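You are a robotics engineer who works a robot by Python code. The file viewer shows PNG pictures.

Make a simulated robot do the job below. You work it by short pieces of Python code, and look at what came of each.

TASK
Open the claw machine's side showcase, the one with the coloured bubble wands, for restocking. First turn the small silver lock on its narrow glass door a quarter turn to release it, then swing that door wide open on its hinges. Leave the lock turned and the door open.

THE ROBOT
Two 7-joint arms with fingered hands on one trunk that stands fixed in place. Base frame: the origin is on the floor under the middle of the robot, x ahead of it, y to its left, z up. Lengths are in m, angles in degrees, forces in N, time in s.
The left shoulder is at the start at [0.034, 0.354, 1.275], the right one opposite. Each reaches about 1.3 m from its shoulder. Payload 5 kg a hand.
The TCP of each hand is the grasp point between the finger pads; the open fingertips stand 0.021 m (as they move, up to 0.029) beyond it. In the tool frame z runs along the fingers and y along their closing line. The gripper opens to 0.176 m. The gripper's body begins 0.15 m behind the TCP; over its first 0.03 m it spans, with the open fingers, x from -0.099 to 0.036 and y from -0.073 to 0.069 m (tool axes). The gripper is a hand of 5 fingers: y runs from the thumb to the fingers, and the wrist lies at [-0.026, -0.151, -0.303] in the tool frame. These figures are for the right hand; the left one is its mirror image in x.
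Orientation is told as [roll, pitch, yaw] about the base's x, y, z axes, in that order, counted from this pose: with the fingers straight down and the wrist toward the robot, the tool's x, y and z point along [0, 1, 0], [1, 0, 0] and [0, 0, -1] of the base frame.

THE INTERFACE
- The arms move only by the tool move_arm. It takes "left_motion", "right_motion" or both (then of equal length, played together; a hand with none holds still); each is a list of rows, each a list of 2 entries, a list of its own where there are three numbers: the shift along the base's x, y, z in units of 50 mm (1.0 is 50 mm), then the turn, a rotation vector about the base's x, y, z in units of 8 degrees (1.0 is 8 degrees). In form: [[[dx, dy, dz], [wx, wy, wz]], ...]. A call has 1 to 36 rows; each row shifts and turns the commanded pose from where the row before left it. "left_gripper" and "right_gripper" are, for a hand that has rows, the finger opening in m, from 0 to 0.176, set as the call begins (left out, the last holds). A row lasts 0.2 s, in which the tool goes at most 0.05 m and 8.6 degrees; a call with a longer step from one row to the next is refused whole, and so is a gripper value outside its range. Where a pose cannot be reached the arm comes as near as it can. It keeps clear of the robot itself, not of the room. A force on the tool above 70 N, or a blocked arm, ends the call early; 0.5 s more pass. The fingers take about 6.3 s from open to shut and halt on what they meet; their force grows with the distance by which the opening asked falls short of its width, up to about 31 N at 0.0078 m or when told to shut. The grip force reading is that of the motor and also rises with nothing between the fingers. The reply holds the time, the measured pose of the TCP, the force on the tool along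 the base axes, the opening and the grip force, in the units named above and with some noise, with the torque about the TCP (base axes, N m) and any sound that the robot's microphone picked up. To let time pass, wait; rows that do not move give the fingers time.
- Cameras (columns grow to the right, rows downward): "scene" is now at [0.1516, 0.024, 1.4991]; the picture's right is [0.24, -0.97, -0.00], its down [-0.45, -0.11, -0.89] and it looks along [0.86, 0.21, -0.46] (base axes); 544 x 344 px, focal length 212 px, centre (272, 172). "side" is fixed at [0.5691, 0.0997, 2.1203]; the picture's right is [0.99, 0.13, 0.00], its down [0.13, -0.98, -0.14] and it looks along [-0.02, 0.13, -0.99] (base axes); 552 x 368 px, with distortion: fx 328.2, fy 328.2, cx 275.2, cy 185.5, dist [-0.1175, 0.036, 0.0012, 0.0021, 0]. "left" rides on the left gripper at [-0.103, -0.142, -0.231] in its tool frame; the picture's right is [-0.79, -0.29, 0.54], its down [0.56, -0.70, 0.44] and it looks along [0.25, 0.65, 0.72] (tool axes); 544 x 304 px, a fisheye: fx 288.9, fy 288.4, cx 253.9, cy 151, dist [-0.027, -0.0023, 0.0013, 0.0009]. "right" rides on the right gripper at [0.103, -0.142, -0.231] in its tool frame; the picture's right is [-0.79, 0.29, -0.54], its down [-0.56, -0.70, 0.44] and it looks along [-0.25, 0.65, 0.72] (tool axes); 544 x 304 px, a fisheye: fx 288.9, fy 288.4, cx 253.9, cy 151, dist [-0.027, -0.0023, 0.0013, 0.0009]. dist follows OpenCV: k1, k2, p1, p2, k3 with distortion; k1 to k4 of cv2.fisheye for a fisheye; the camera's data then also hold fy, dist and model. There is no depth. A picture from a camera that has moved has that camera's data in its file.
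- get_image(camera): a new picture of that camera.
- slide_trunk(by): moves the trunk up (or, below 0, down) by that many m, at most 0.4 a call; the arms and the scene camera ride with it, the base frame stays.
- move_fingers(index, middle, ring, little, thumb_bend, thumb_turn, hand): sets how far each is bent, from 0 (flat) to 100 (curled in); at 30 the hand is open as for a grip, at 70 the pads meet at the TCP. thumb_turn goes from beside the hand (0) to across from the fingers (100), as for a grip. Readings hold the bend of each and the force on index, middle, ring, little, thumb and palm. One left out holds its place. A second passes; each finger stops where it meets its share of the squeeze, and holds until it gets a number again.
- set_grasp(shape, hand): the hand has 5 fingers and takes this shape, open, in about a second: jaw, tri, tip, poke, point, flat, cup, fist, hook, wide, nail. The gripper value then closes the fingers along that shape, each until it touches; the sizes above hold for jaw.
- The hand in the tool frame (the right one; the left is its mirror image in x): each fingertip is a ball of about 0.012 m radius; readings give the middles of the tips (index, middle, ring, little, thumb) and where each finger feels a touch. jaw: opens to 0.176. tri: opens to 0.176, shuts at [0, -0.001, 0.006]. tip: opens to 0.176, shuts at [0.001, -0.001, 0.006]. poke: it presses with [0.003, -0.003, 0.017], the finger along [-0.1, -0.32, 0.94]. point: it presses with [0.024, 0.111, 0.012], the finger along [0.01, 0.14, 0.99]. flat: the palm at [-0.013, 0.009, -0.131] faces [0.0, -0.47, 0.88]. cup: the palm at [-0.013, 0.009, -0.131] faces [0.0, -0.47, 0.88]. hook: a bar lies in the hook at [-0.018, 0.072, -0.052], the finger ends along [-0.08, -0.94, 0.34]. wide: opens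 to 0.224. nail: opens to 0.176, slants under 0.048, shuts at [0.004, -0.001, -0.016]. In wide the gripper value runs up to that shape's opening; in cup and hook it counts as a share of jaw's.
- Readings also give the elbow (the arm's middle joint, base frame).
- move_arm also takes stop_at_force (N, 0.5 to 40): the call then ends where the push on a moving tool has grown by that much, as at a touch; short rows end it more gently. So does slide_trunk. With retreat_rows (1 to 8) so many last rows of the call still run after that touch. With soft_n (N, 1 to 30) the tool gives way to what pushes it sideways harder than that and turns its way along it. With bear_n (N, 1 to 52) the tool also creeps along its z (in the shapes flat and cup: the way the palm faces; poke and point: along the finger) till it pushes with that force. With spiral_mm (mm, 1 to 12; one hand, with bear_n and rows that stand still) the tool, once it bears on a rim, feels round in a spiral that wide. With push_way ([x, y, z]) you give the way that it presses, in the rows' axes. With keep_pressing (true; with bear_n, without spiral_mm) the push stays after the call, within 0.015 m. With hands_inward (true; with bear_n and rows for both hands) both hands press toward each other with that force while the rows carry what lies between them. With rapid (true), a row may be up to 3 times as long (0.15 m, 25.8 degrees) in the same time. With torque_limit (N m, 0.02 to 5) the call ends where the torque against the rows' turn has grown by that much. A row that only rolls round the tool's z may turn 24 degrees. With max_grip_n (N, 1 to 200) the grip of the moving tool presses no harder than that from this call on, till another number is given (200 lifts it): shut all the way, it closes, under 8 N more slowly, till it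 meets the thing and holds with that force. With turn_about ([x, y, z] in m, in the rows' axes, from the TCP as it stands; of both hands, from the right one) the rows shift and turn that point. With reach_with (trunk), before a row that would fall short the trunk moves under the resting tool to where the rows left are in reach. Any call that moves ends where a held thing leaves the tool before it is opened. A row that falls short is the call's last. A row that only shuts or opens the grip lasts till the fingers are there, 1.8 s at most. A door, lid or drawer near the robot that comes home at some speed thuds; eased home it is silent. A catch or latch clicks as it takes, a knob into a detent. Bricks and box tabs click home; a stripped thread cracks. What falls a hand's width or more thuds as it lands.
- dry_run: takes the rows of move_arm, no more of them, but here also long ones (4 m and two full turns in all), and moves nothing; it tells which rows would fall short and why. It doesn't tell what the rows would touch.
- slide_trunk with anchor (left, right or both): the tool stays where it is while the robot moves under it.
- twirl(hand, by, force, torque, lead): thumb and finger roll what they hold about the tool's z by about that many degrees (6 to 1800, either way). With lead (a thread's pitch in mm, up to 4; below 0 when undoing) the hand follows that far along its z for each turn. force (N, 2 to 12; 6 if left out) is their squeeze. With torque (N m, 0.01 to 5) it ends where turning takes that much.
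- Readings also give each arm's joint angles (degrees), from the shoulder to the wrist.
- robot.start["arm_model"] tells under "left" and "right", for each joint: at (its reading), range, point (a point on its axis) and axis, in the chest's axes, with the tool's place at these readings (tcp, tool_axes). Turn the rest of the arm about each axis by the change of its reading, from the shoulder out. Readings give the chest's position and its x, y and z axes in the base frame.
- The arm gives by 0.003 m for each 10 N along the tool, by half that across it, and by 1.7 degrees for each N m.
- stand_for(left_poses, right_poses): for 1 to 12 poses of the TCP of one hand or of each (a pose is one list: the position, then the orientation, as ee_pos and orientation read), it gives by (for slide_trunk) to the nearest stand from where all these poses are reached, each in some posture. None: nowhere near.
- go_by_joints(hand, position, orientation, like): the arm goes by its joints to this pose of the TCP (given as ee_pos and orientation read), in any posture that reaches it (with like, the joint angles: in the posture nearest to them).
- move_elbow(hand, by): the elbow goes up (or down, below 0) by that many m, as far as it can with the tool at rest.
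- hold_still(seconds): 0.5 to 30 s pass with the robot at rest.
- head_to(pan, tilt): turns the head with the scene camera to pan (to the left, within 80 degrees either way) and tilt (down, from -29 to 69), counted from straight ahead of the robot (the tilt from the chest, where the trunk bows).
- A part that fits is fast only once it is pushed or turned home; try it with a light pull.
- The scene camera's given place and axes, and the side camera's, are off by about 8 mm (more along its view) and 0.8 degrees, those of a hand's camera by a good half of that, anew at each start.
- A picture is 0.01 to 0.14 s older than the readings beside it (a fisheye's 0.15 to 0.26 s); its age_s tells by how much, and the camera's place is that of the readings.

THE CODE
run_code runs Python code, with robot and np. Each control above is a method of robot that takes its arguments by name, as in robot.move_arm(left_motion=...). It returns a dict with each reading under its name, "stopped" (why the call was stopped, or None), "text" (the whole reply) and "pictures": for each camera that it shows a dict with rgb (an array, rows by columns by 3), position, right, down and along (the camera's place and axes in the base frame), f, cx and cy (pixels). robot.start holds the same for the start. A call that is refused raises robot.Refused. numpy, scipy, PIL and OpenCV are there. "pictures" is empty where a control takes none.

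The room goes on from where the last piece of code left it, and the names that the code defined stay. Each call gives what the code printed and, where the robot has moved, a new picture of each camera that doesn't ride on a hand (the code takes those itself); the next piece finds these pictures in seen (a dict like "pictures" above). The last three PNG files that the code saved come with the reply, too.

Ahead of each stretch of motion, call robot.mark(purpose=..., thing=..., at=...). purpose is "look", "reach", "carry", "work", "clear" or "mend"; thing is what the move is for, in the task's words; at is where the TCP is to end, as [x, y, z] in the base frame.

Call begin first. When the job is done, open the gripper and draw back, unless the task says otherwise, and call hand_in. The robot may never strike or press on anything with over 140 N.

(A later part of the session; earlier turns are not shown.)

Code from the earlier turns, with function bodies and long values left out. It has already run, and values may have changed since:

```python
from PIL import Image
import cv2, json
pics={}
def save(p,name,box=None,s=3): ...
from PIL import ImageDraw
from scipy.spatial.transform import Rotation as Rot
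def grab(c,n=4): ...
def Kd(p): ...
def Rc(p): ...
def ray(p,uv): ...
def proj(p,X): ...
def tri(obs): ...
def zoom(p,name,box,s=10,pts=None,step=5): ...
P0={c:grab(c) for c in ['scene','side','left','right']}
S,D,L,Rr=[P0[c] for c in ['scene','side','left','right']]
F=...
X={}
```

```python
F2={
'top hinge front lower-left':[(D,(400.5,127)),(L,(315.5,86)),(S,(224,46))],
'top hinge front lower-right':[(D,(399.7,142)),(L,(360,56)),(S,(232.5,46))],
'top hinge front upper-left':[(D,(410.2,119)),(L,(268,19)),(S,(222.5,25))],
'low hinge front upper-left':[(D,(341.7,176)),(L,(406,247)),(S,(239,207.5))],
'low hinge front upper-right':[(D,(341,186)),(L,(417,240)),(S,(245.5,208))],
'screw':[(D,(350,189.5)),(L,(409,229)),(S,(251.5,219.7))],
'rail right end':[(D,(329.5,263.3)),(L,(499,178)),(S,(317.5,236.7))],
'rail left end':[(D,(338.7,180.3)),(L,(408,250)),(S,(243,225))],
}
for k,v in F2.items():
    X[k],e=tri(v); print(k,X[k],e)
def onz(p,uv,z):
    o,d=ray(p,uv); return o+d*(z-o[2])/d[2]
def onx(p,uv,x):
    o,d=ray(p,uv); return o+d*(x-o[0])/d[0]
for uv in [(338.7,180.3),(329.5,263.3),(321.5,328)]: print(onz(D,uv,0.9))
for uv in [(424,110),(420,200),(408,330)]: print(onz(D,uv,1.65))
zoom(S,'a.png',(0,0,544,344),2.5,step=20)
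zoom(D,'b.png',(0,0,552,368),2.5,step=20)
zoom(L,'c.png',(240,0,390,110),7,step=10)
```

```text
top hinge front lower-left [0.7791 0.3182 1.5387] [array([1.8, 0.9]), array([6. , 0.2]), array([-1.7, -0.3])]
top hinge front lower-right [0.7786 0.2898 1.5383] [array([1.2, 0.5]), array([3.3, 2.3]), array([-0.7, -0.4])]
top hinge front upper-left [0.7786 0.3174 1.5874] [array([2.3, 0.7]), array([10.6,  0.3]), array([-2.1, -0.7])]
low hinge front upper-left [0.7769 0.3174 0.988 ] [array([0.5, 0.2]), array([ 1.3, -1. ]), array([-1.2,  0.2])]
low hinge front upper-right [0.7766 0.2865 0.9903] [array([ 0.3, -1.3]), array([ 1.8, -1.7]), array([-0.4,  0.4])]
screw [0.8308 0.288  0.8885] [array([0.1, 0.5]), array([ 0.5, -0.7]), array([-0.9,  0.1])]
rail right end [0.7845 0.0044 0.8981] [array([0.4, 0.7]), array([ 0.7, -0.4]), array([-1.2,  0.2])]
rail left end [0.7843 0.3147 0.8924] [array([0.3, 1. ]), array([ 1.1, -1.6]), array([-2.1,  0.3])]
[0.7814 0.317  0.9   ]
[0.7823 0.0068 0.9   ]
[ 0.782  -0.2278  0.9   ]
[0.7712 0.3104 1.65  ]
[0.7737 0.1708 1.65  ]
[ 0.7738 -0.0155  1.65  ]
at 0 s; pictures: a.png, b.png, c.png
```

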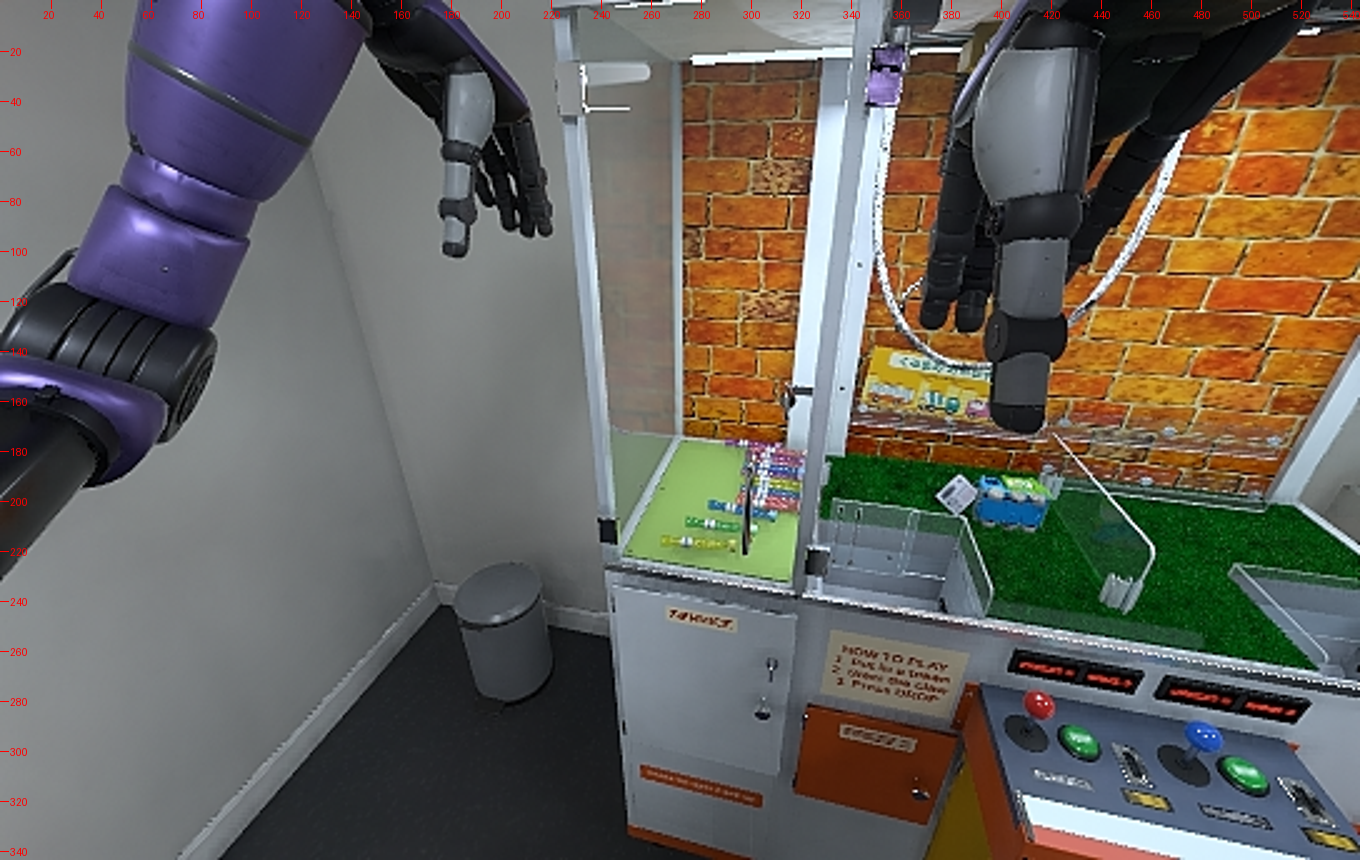

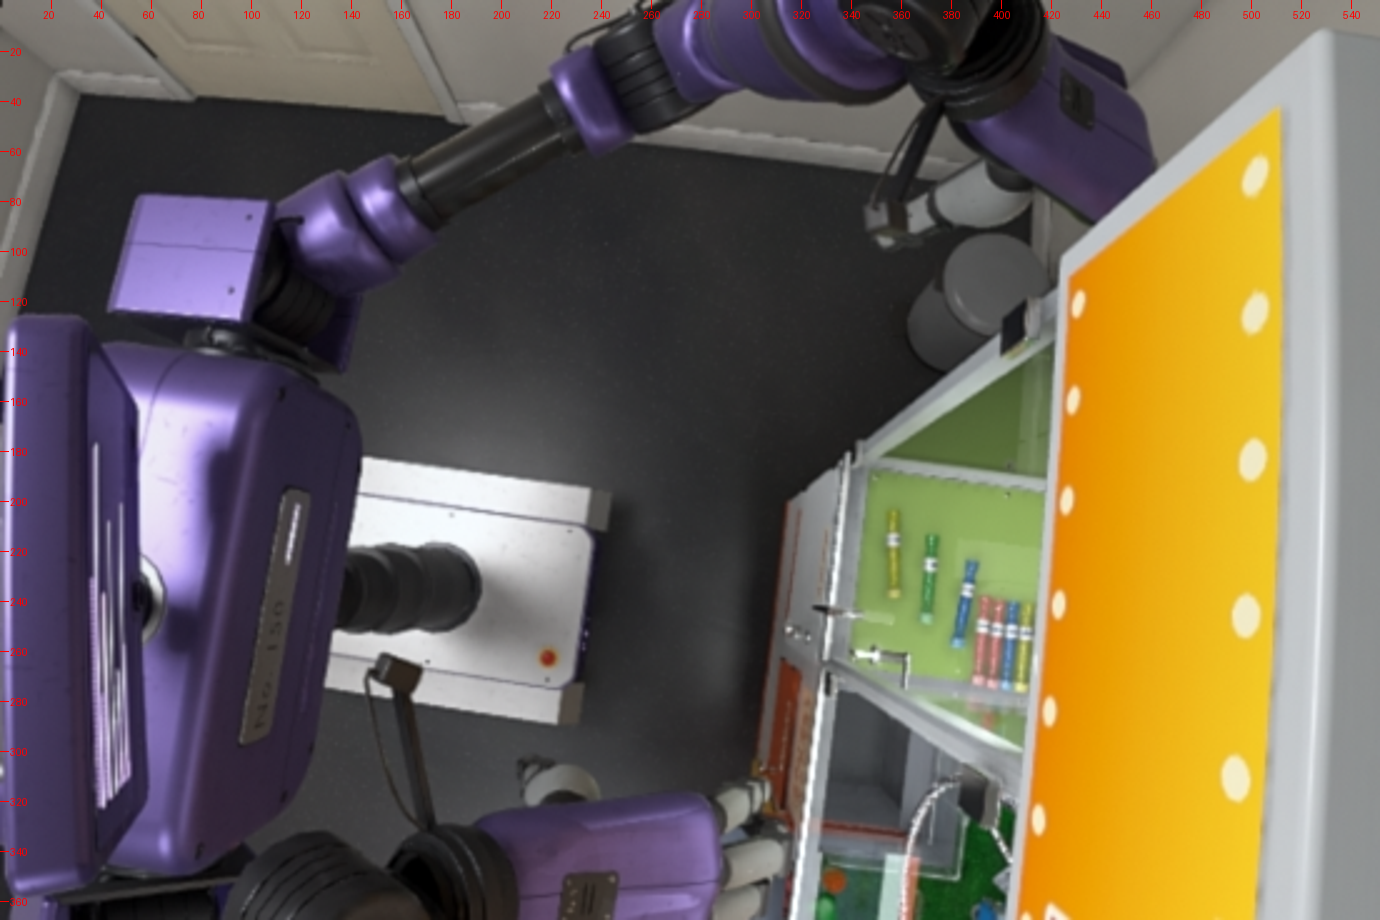

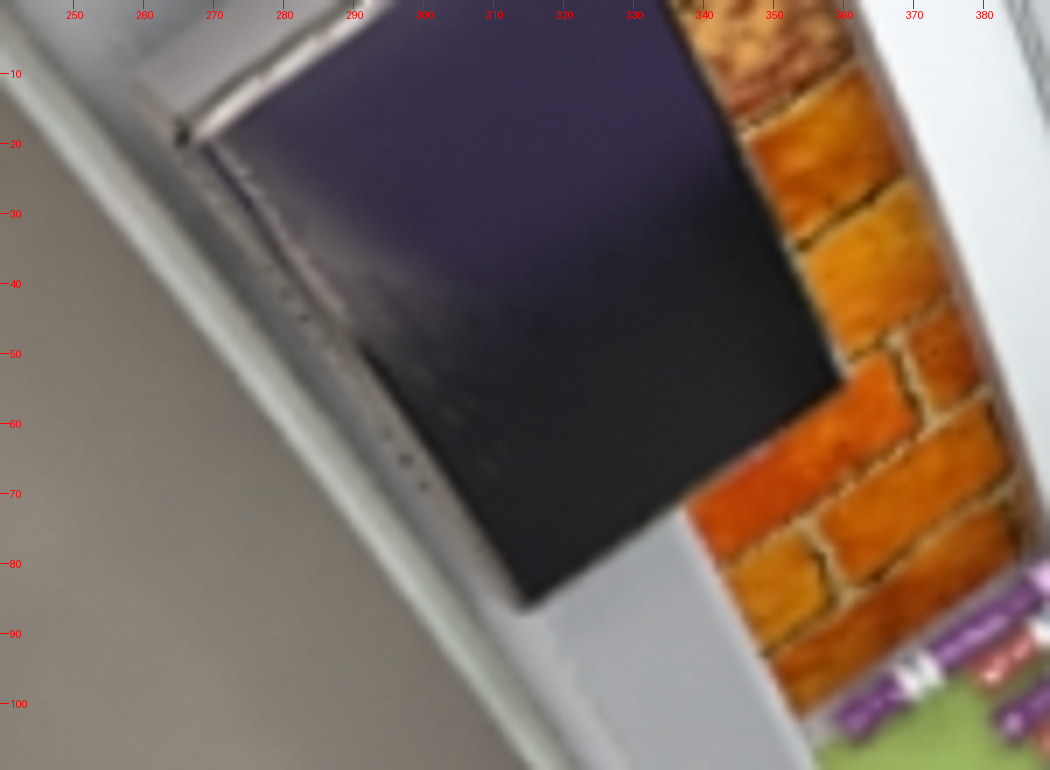

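```python
R0=np.array([[0,1,0],[1,0,0],[0,0,-1.]]).T
def o2R(o): return Rot.from_euler('xyz',o,degrees=True).as_matrix()@R0
def R2o(R): return Rot.from_matrix(R@R0.T).as_euler('xyz',degrees=True)
def frame(z,y):
    z=np.array(z,float);z/=np.linalg.norm(z);y=np.array(y,float);y-=z*(y@z);y/=np.linalg.norm(y)
    return np.array([np.cross(y,z),y,z]).T
def rot(ax,deg): return Rot.from_rotvec(np.radians(deg)*np.array(ax,float)).as_matrix()
def rows_of(poses):
    out=[]
    for (p0,Ra),(p1,Rb) in zip(poses[:-1],poses[1:]):
        out.append([((np.array(p1)-p0)/0.05).tolist(),(np.degrees(Rot.from_matrix(Rb@Ra.T).as_rotvec())/8).tolist()])
    return out
def slerp(Ra,Rb,t): return Rot.from_rotvec(Rot.from_matrix(Rb@Ra.T).as_rotvec()*t).as_matrix()@Ra
def bez(P,t):
    P=[np.array(p,float) for p in P]
    while len(P)>1: P=[a*(1-t)+b*t for a,b in zip(P[:-1],P[1:])]
    return P[0]
def pose(r,h='left'): return np.array(r[h+'_ee_pos']),o2R(r[h+'_orientation'])
st=robot.start
pL,RL=pose(st); pR,RR=pose(st,'right')
lock=np.array([0.759,0.044,1.224]); hinge=np.array([0.783,0.315,0]); hd=np.array([0.749,0.083,1.065])
Rlock=frame([1,0,0],[0,-1,0])
pre=lock-[0.08,0,0]
way=[(bez([pL,[0.58,0.46,1.36],[0.56,0.12,1.224],pre],t),slerp(RL,Rlock,t)) for t in np.linspace(0,1,9)]
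for sgn in (-1,1):
    ps=way+[(lock,Rlock)]+[(lock,rot([1,0,0],sgn*a)@Rlock) for a in (25,50,75,100)]
    print(sgn,robot.dry_run(left_motion=rows_of(ps))['text'])
def swing(p,R,a):
    M=rot([0,0,1],-a); return hinge+M@(p-hinge),M@R
for off in (0,-15,-25):
    Rh=rot([0,0,1],off)@frame([1,0,0],[0,1,0])
    Rt=rot([1,0,0],-90)@Rlock
    ps=way+[(lock,Rlock)]+[(lock,rot([1,0,0],-a)@Rlock) for a in (30,60,90)]+[(pre,Rt),((pre+hd-0.07*Rh[:,2])/2,slerp(Rt,Rh,.5)),(hd-0.07*Rh[:,2],Rh),(hd,Rh)]+[swing(hd,Rh,a) for a in range(10,111,10)]
    ps.append((ps[-1][0]-0.08*ps[-1][1][:,2],ps[-1][1]))
    print(off,len(ps),robot.dry_run(left_motion=rows_of(ps))['text'])
```

```text
-1 left hand would fall short: row 4, 5, 6, 7, 8, 9, 10, 11 (row 4: joint 4 at its end (1 is at the shoulder); short by 0.02 m and 4.0 degrees; another posture of the arm reaches the last pose; with reach_with the robot looks for a place from which the rows are in reach)
left fingertips at the last pose, as now bent (base frame): [[0.763, 0.05, 1.325], [0.764, 0.08, 1.32], [0.757, 0.109, 1.316], [0.725, 0.135, 1.308], [0.761, 0.026, 1.126]]
1 left hand would fall short: row 4, 5, 6, 7, 8, 9 (row 4: joint 4 at its end (1 is at the shoulder); short by 0.02 m and 4.0 degrees; another posture of the arm reaches the last pose; with reach_with the robot looks for a place from which the rows are in reach)
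left fingertips at the last pose, as now bent (base frame): [[0.763, 0.072, 1.128], [0.764, 0.042, 1.123], [0.757, 0.014, 1.117], [0.725, -0.013, 1.116], [0.761, 0.026, 1.325]]
0 29 left hand would fall short: row 4, 5, 6, 7, 8, 9, 10, 11, 20, 21, 22, 23, 24, 25, 26 (row 4: joint 4 at its end (1 is at the shoulder); short by 0.02 m and 4.0 degrees; another posture of the arm reaches the last pose; with reach_with the robot looks for a place from which the rows are in reach)
left fingertips at the last pose, as now bent (base frame): [[0.694, 0.462, 1.077], [0.694, 0.461, 1.047], [0.697, 0.467, 1.018], [0.705, 0.498, 0.991], [0.506, 0.532, 1.066]]
-15 29 left hand would fall short: row 4, 5, 6, 7, 8, 9, 10, 11, 20, 21 (row 4: joint 4 at its end (1 is at the shoulder); short by 0.02 m and 4.0 degrees; another posture of the arm reaches the last pose; with reach_with the robot looks for a place from which the rows are in reach)
left fingertips at the last pose, as now bent (base frame): [[0.7, 0.429, 1.077], [0.699, 0.429, 1.047], [0.704, 0.434, 1.018], [0.72, 0.462, 0.991], [0.536, 0.546, 1.066]]
-25 29 left hand would fall short: row 4, 5, 6, 7, 8, 9, 10, 11 (row 4: joint 4 at its end (1 is at the shoulder); short by 0.02 m and 4.0 degrees; another posture of the arm reaches the last pose; with reach_with the robot looks for a place from which the rows are in reach)
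left fingertips at the last pose, as now bent (base frame): [[0.698, 0.408, 1.077], [0.697, 0.407, 1.047], [0.703, 0.411, 1.018], [0.724, 0.436, 0.991], [0.557, 0.551, 1.066]]
at 0 s; pictures: scene, side
```

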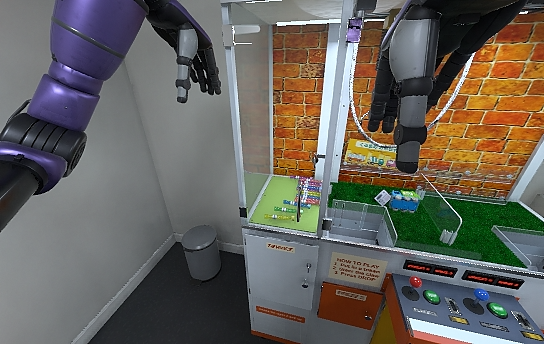

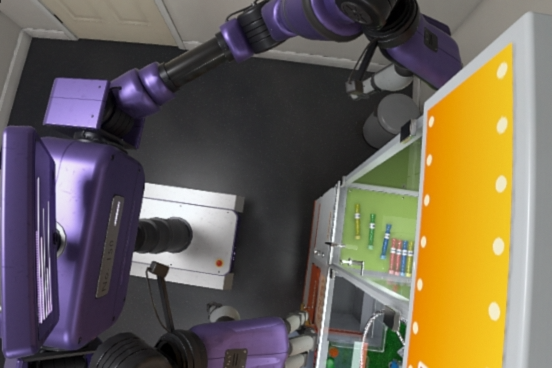

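```python
AM=st['arm_model']
def chest(r): return np.array(r['chest position']),np.array(r['chest axes']).T
def fk(h,q,ch):
    m=AM[h];R=np.eye(3);t=np.zeros(3);pts=[];axs=[]
    for i in range(7):
        p=np.array(m['point'][i]);a=np.array(m['axis'][i]);a=a/np.linalg.norm(a)
        pts.append(R@p+t);axs.append(R@a)
        M=Rot.from_rotvec(a*np.radians(q[i]-m['at'][i])).as_matrix()
        t=R@(p-M@p)+t;R=R@M
    c,C=ch
    return c+C@(R@np.array(m['tcp'])+t),C@R@np.array(m['tool_axes']).T,np.array(pts)@C.T+c,np.array(axs)@C.T
ch0=chest(st)
for h in ('left','right'):
    p,R,pts,_=fk(h,st[h+'_joint angles'],ch0);print(p,R2o(R));print(pts)
q=list(st['left_joint angles'])
for a in (100,120,130,144):
    q[3]=a;pts=fk('left',q,ch0)[2];print(a,np.linalg.norm(pts[5]-pts[1]))
def dr(**k):
    t=robot.dry_run(**{h+'_motion':rows_of(v) for h,v in k.items()})['text']; return '\n'.join(l for l in t.split('\n') if 'fingertips at' not in l)
# right hand on the lock
for yy in (1,-1):
  Rl=frame([1,0,0],[0,yy,0])
  w=[(bez([pR,[0.60,0.0,1.26],pre],t),slerp(RR,Rl,t)) for t in np.linspace(0,1,9)]
  for sgn in (-1,1):
    print('right',yy,sgn,dr(right=w+[(lock,Rl)]+[(lock,rot([1,0,0],sgn*a)@Rl) for a in (25,50,75,100)]))
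Rl=frame([1,0,0],[0,1,0])
w=[(bez([pL,[0.58,0.46,1.30],[0.62,0.12,1.2],pre],t),slerp(RL,Rl,t)) for t in np.linspace(0,1,9)]
for sgn in (-1,1):
    print('left',1,sgn,dr(left=w+[(lock,Rl)]+[(lock,rot([1,0,0],sgn*a)@Rl) for a in (25,50,75,100)]))
```

```text
[0.7881 0.4293 1.4302] [ 0.1481 -0.7328  0.0217]
[[0.0329 0.2678 1.2747]
 [0.033  0.3535 1.2747]
 [0.1538 0.4413 1.287 ]
 [0.4453 0.6282 1.3461]
 [0.525  0.5884 1.4692]
 [0.6336 0.4547 1.7309]
 [0.6672 0.4548 1.6874]]
[ 0.533  -0.0905  1.3895] [-0.1168 -0.8911  0.0372]
[[ 0.0328 -0.269   1.2747]
 [ 0.0328 -0.3547  1.2747]
 [ 0.1271 -0.4281  1.3649]
 [ 0.357  -0.5673  1.5913]
 [ 0.3806 -0.4257  1.6409]
 [ 0.3776 -0.1161  1.6898]
 [ 0.4114 -0.1162  1.6464]]
100 0.6740278841570468
120 0.5446660249658625
130 0.4736011657879639
144 0.36836367095924377
right 1 -1 every row is in reach
right 1 1 every row is in reach
right -1 -1 right hand would fall short: row 5, 6, 7, 8, 9, 10, 11, 12, 13 (row 5: joint 6, 7 at its end (1 is at the shoulder); short by 0.017 m and 9.0 degrees; another posture of the arm reaches the last pose; with reach_with the robot looks for a place from which the rows are in reach)
right -1 1 right hand would fall short: row 5, 6, 7, 8, 9, 10, 11, 12, 13 (row 5: joint 6, 7 at its end (1 is at the shoulder); short by 0.017 m and 9.0 degrees; another posture of the arm reaches the last pose; with reach_with the robot looks for a place from which the rows are in reach)
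left 1 -1 left hand would fall short: row 4, 5, 6, 7, 8, 9, 10, 11, 12, 13 (row 4: joint 4 at its end (1 is at the shoulder); short by 0.05 m and 11.0 degrees; another posture of the arm reaches the last pose; with reach_with the robot looks for a place from which the rows are in reach)
left 1 1 left hand would fall short: row 4, 5, 6, 7, 8, 9, 10, 11, 12, 13 (row 4: joint 4 at its end (1 is at the shoulder); short by 0.05 m and 11.0 degrees; another posture of the arm reaches the last pose; with reach_with the robot looks for a place from which the rows are in reach)
at 0 s; pictures: scene, side
```

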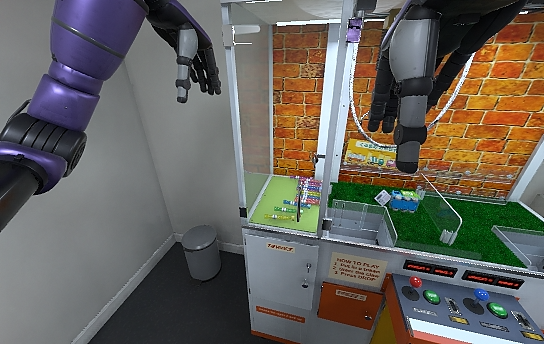

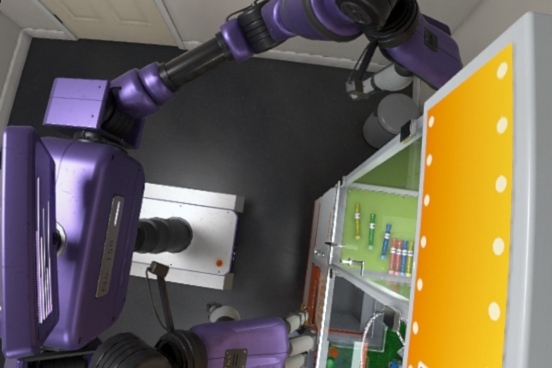

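```python
r=robot.get_image(camera='scene'); print(r['text'][:1500])
def tips(r,h):
    p,R=pose(r,h); return p+np.array(r[h+'_fingertips'])@R.T
T=np.vstack([tips(st,'left'),tips(st,'right'),L['position'],Rr['position']])
zoom(D,'a.png',(130,240,340,368),6,pts=T,step=10)
zoom(D,'b.png',(320,40,440,130),8,pts=T,step=10)
zoom(S,'c.png',(150,40,480,200),4,pts=T,step=10)
```

```text
taken
at 0 s; pictures: a.png, b.png, c.png
```

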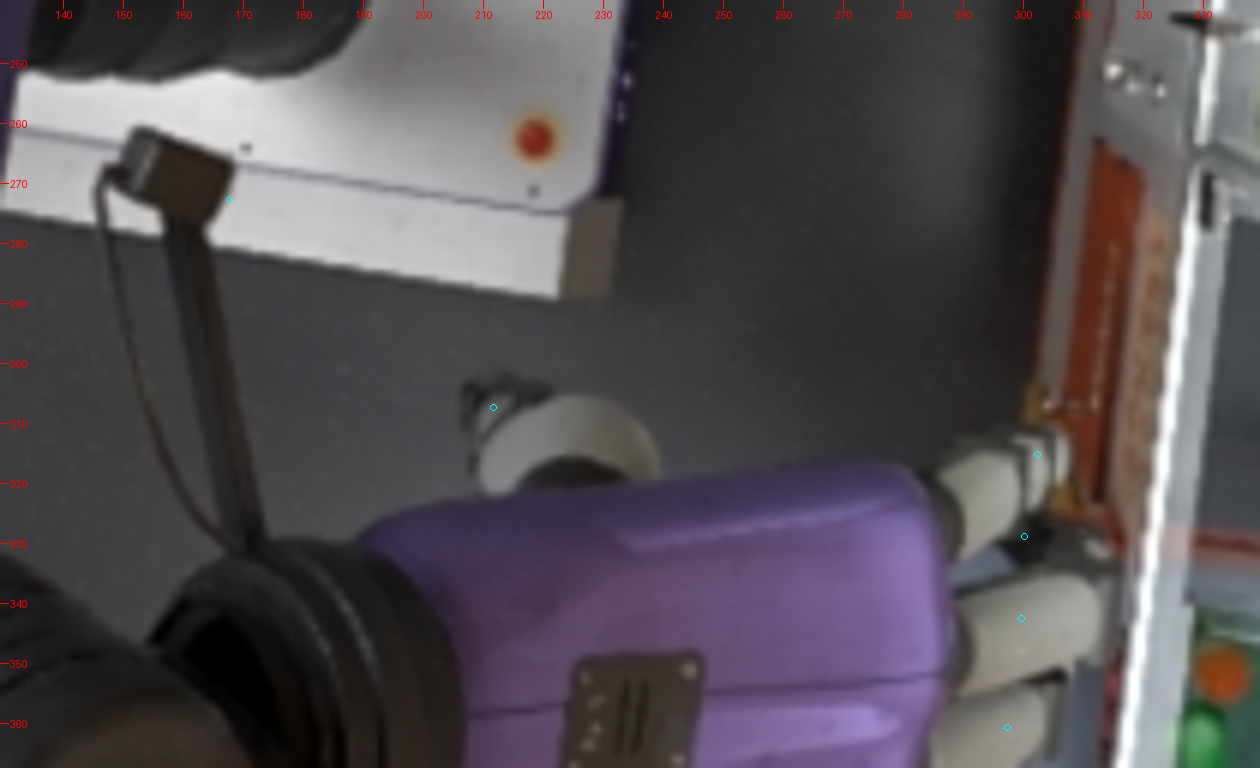

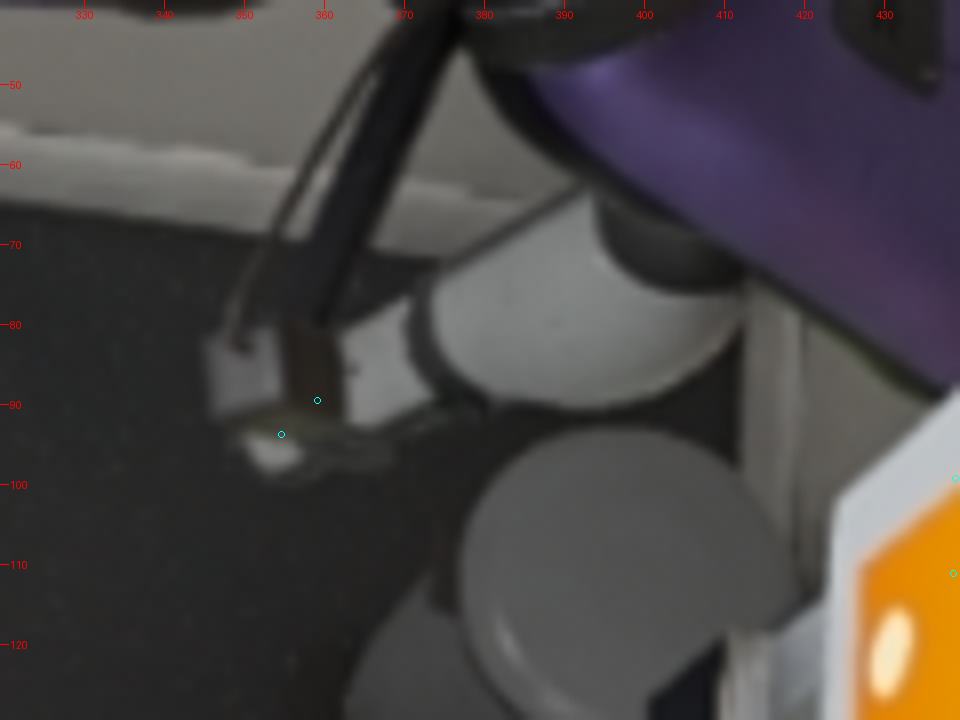

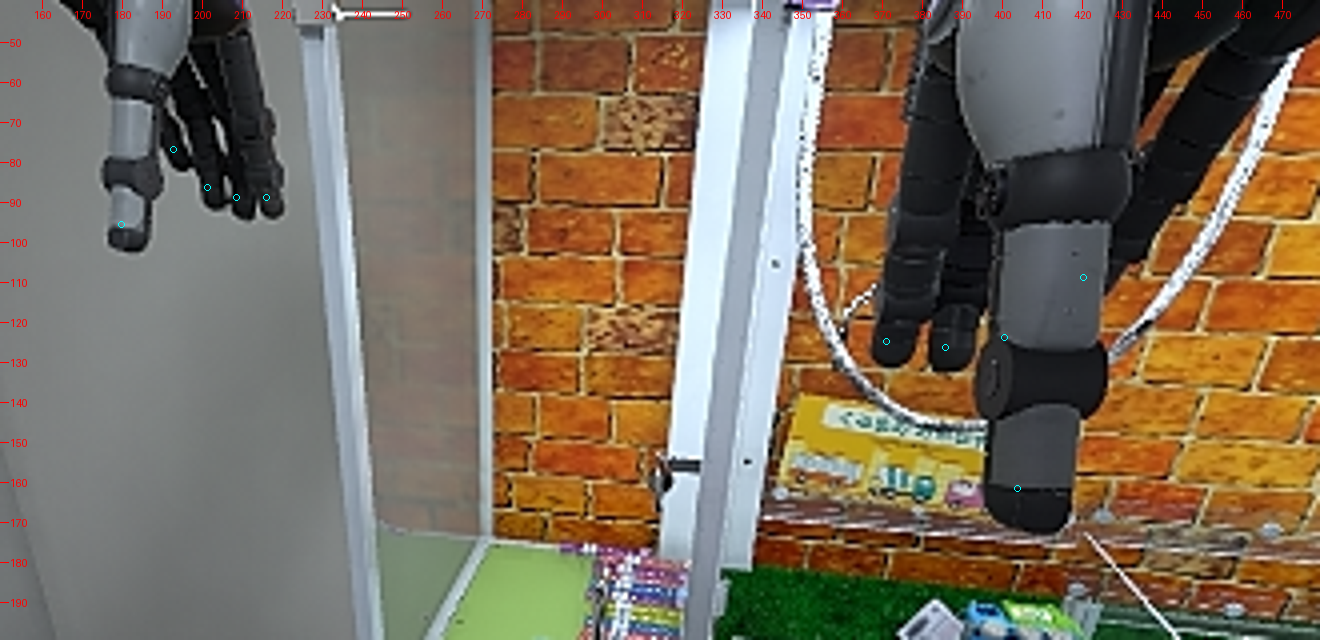

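```python
WL=np.array([0.026,-0.151,-0.303]); WR=WL*[-1,1,1]
def ss(t): return t*t*(3-2*t)
def left_way(pend,Rend,n=10,p0=pL,Rs=RL):
    w0=p0+Rs@WL; w1=pend+Rend@WL; out=[]
    for t in np.linspace(0,1,n+1):
        w=bez([w0,[0.42,0.47,1.62],[0.45,0.25,1.2],w1],t); R=slerp(Rs,Rend,t**1.6)
        out.append((w-R@WL,R))
    return out
for off in (0,-8,-15):
  for zz in (1.065,1.09):
    h_=np.array([hd[0],hd[1],zz])
    Rh=rot([0,0,1],off)@frame([1,0,0],[0,1,0])
    ps=left_way(h_-0.06*Rh[:,2],Rh)+[(h_,Rh)]+[swing(h_,Rh,a) for a in range(10,111,10)]
    ps.append((ps[-1][0]-0.08*ps[-1][1][:,2],ps[-1][1]))
    rp=[(pR,RR)]+[(pR+[0.05,-0.2,0],RR)]*(len(ps)-1)
    print(off,zz,len(ps),dr(left=ps,right=rp))
for p,R in ps[:12]: print(p,p+R@WL,np.linalg.norm(p+R@WL-[0.053,0.354,1.275]).round(3))
```

```text
0 1.065 24 left hand would fall short: row 15, 16, 17, 18, 19, 20, 21 (row 15: joint 4 at its end (1 is at the shoulder); short by 0.012 m and 3.0 degrees; another posture of the arm reaches the last pose; with reach_with the robot looks for a place from which the rows are in reach)
0 1.09 24 left hand would fall short: row 15, 16, 17, 18, 19, 20, 21, 22, 23 (row 15: joint 4 at its end (1 is at the shoulder); short by 0.024 m and 6.0 degrees; another posture of the arm reaches the last pose; with reach_with the robot looks for a place from which the rows are in reach)
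-8 1.065 24 left hand would fall short: row 15, 16, 17, 18, 19 (row 15: joint 4 at its end (1 is at the shoulder); short by 0.019 m and 4.0 degrees; another posture of the arm reaches the last pose; with reach_with the robot looks for a place from which the rows are in reach)
-8 1.09 24 left hand would fall short: row 15, 16, 17, 18, 19, 20, 21 (row 15: joint 4 at its end (1 is at the shoulder); short by 0.035 m and 8.0 degrees; another posture of the arm reaches the last pose; with reach_with the robot looks for a place from which the rows are in reach)
-15 1.065 24 left hand would fall short: row 15, 16 (row 15: joint 4 at its end (1 is at the shoulder); short by 0.012 m and 2.0 degrees; another posture of the arm reaches the last pose; with reach_with the robot looks for a place from which the rows are in reach)
-15 1.09 24 left hand would fall short: row 15, 16, 17, 18, 19 (row 15: joint 4 at its end (1 is at the shoulder); short by 0.041 m and 10.0 degrees; another posture of the arm reaches the last pose; with reach_with the robot looks for a place from which the rows are in reach)
[0.8091 0.4309 1.4181] [0.6581 0.4558 1.7212] 0.759
[0.7537 0.4223 1.3837] [0.5943 0.4533 1.6819] 0.684
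[0.7208 0.396  1.34  ] [0.5443 0.4381 1.627 ] 0.61
[0.7053 0.3572 1.2911] [0.5057 0.4117 1.5603] 0.538
[0.7032 0.3104 1.2413] [0.4762 0.3755 1.4853] 0.473
[0.7102 0.2602 1.195 ] [0.4534 0.3309 1.4056] 0.422
[0.7214 0.2112 1.1556] [0.4351 0.2793 1.3249] 0.393
[0.7312 0.1677 1.1253] [0.4188 0.2221 1.2468] 0.39
[0.7335 0.1333 1.1049] [0.4023 0.1607 1.1749] 0.412
[0.722  0.1102 1.0938] [0.3833 0.0966 1.1127] 0.449
[0.691  0.0985 1.09  ] [0.3593 0.0311 1.064 ] 0.493
[0.749 0.083 1.09 ] [0.4172 0.0156 1.064 ] 0.54
at 0 s; pictures: scene, side
```

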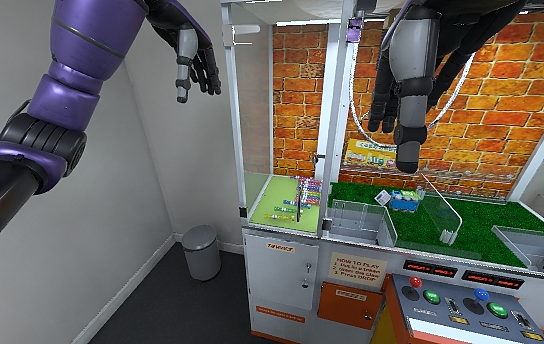

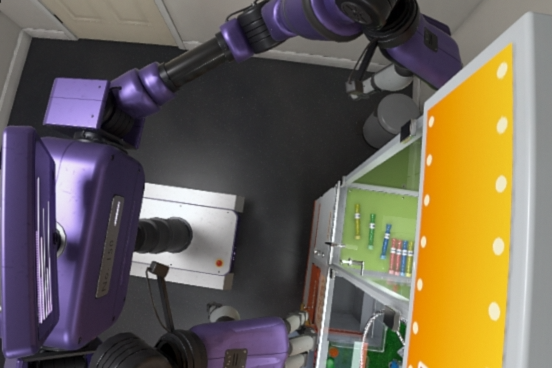

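```python
for off,pit,zz in ((0,0,1.04),(0,-10,1.06),(-8,-10,1.06),(-8,-15,1.06),(0,-15,1.06),(-8,-20,1.06)):
    h_=np.array([hd[0],hd[1],zz])
    Rh=rot([0,0,1],off)@rot([0,1,0],pit)@frame([1,0,0],[0,1,0])
    ps=left_way(h_-0.06*Rh[:,2],Rh)+[(h_,Rh)]+[swing(h_,Rh,a) for a in range(10,111,10)]
    ps.append((ps[-1][0]-0.08*ps[-1][1][:,2],ps[-1][1]))
    rp=[(pR,RR)]+[(pR+[0.05,-0.2,0],RR)]*(len(ps)-1)
    print(off,pit,zz,len(ps),dr(left=ps,right=rp))
Rh=frame([1,0,0],[0,1,0])
ps=[swing(hd+[0,0,0.015],Rh,a) for a in range(0,111,10)]
print(robot.stand_for(left_poses=[list(map(float,np.r_[p,R2o(R)])) for p,R in ps])['text'])
```

```text
0 0 1.04 24 left hand would fall short: row 16, 17, 18, 19 (row 16: joint 4 at its end (1 is at the shoulder); short by 0.036 m and 8.0 degrees; another posture of the arm reaches the last pose; with reach_with the robot looks for a place from which the rows are in reach)
0 -10 1.06 24 every row is in reach
-8 -10 1.06 24 every row is in reach
-8 -15 1.06 24 every row is in reach
0 -15 1.06 24 every row is in reach
-8 -20 1.06 24 left hand would fall short: row 11, 12, 13 (row 11: joint 7 at its end (1 is at the shoulder); short by 0.051 m and 0.0 degrees; another posture of the arm reaches the last pose; with reach_with the robot looks for a place from which the rows are in reach)
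by: 0.1
at 0 s; pictures: scene, side
```

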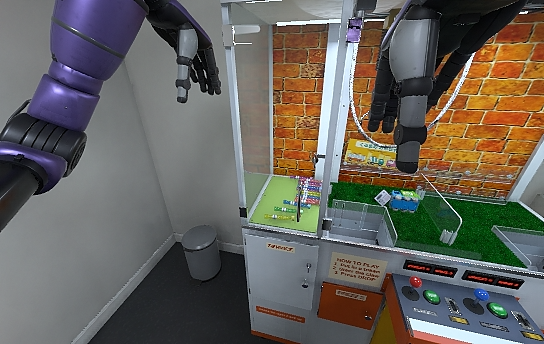

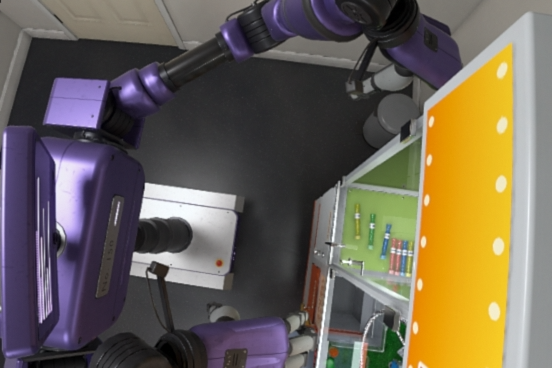

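```python
def show(r,h):
    print('stopped:',r['stopped'],'t',r['time_s'])
    for l in r['text'].split('\n'):
        if not l.startswith(('left_','right_','chest','trunk','head','time_s')) or l.startswith(h+'_'): print('  ',l)
Rl=frame([1,0,0],[0,1,0]); pre=lock-[0.055,0,0]
w=[(bez([pR,[0.60,0.02,1.235],pre],t),slerp(RR,Rl,t)) for t in [0.5*u+0.5*ss(u) for u in np.linspace(0,1,25)]]
box=np.array([[x,y,z] for x in(-.101,.042) for y in(-.116,.112) for z in(-.226,.029)])
print(max((p+box@R.T)[:,0].max() for p,R in w)); print(dr(right=w))
robot.mark(purpose='reach',thing='small silver lock',at=lock.tolist())
r=robot.set_grasp(shape='tip',hand='right'); show(r,'right')
r=robot.move_arm(right_motion=rows_of(w),right_gripper=0.034); show(r,'right')
cmdR=w[-1]
P1={c:grab(c) for c in ['scene','side','left','right']}
T=np.vstack([tips(r,'right'),X['blade outer bottom'],X['blade outer top'],X['rosette'],X['cam corner']])
zoom(P1['right'],'a.png',(0,0,544,304),2.5,pts=T,step=20)
zoom(P1['left'],'b.png',(440,70,544,230),7,pts=T,step=10)
zoom(P1['side'],'c.png',(290,225,385,295),12,pts=T)
```

```text
0.7454885986275389
every row is in reach
stopped: None t 0.9
   right_ee_pos: [0.5542, -0.0898, 1.3819]
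   right_orientation: [-0.2, 0.0, -0.1]
   right_ft_force: [0.5, 0.0, 0.2]
   right_ft_torque: [-0.05, -0.04, -0.02]
   right_opening: 0.1684
   right_grasp_force: 0.2
   right_shape: tip
   right_bend: [31.0, 90.0, 94.0, 92.0, 31.0, 97.0]
   right_finger forces: [0.0, 0.0, 0.0, 0.0, 0.0, 0.0]
   right_fingertips: [[0.0002, 0.0998, 0.005], [-0.0157, -0.0065, -0.0748], [-0.0443, -0.0125, -0.0932], [-0.0637, -0.0161, -0.0977], [-0.0001, -0.1012, 0.0046]]
   right_joint angles: [136.8, 29.3, -82.6, 113.3, 98.9, -97.6, 84.9]
   right_elbow: [0.3574, -0.5666, 1.5903]
stopped: None t 7.1
   right_ee_pos: [0.7029, 0.0437, 1.2254]
   right_orientation: [-89.9, 0.2, 90.1]
   right_ft_force: [0.4, -0.4, -0.2]
   right_ft_torque: [-0.01, 0.08, 0.01]
   right_opening: 0.0385
   right_grasp_force: 0.0
   right_shape: tip
   right_bend: [64.0, 93.0, 95.0, 96.0, 62.0, 100.0]
   right_finger forces: [0.0, 0.0, 0.1, 0.0, 0.1, 0.0]
   right_fingertips: [[0.0082, 0.0268, 0.0075], [-0.0232, -0.0061, -0.0825], [-0.0433, -0.0114, -0.096], [-0.0632, -0.0141, -0.1079], [0.0007, -0.0311, 0.0045]]
   right_joint angles: [133.4, 13.5, -128.4, 136.2, -3.2, -73.4, 46.5]
   right_elbow: [0.4269, -0.4428, 1.5724]
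   right joints allow a turn about the tool's z of: [170.0, -50.0]
at 7 s; pictures: scene, side, a.png, b.png, c.png
```

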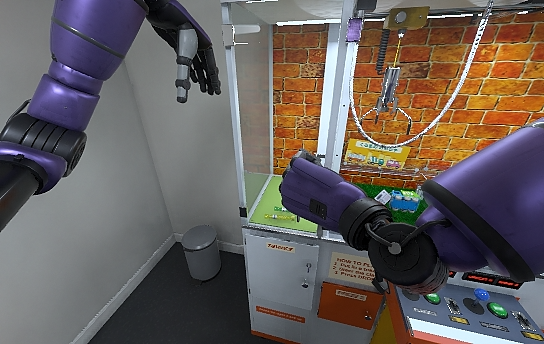

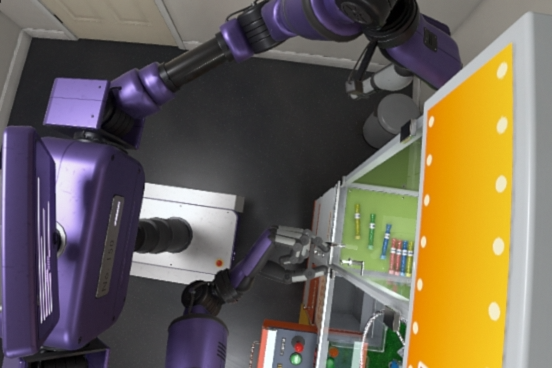

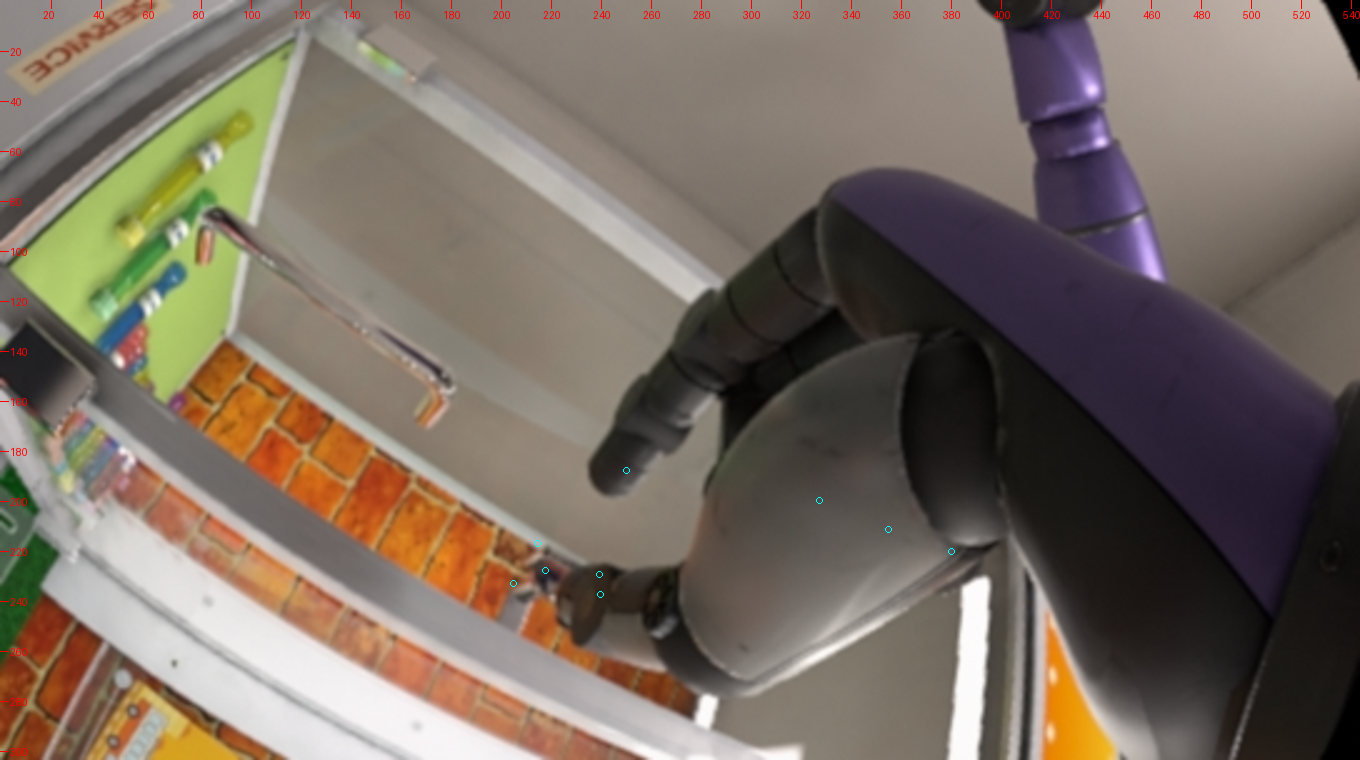

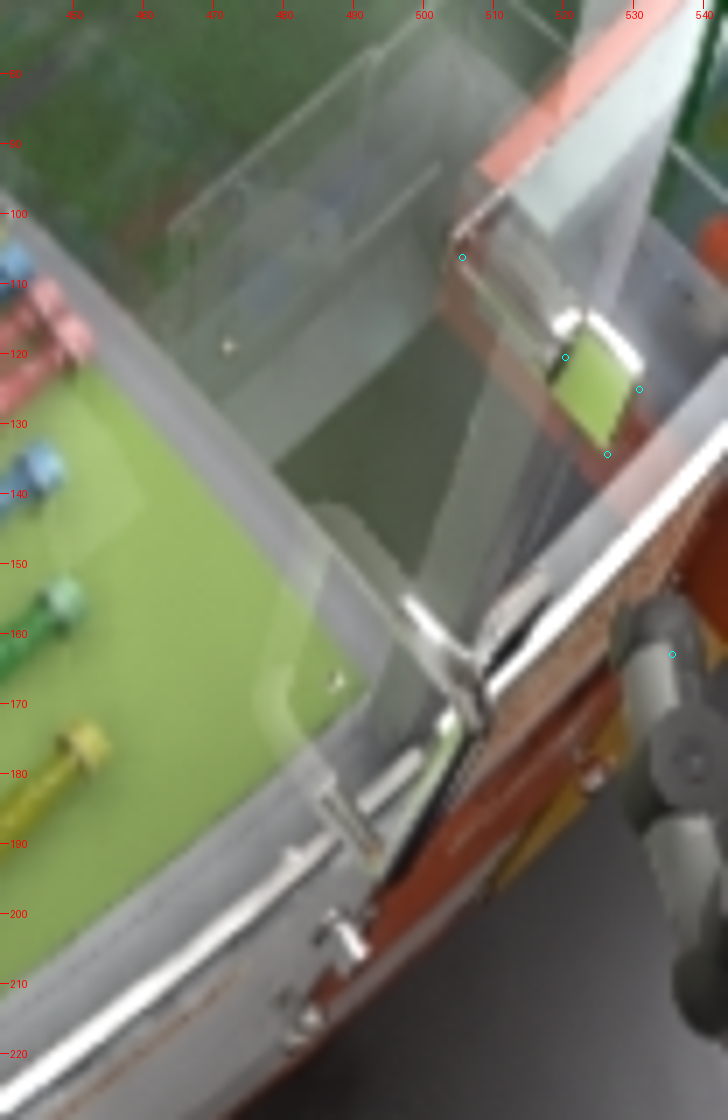

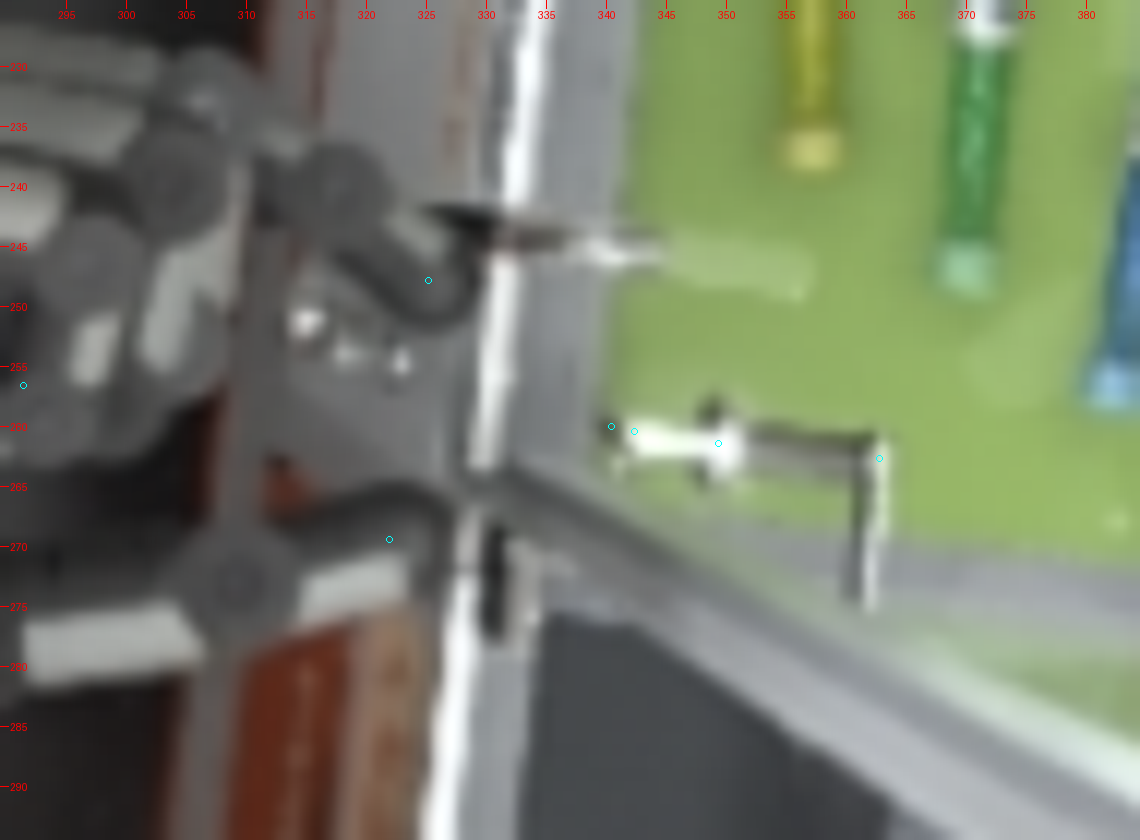

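```python
r1=r
for sgn in (-1,1):
    print(sgn,dr(right=[cmdR,(lock,Rl)]+[(lock,rot([1,0,0],sgn*a)@Rl) for a in range(10,111,10)]))
zoom(P1['right'],'a.png',(185,160,285,270),10,pts=T)
zoom(P1['right'],'b.png',(20,20,200,190),6,step=10)
zoom(P0['right'],'c.png',(180,100,330,304),5,pts=tips(st,'right'),step=10)
```

```text
-1 every row is in reach
1 every row is in reach
at 7 s; pictures: scene, side, a.png, b.png, c.png
```

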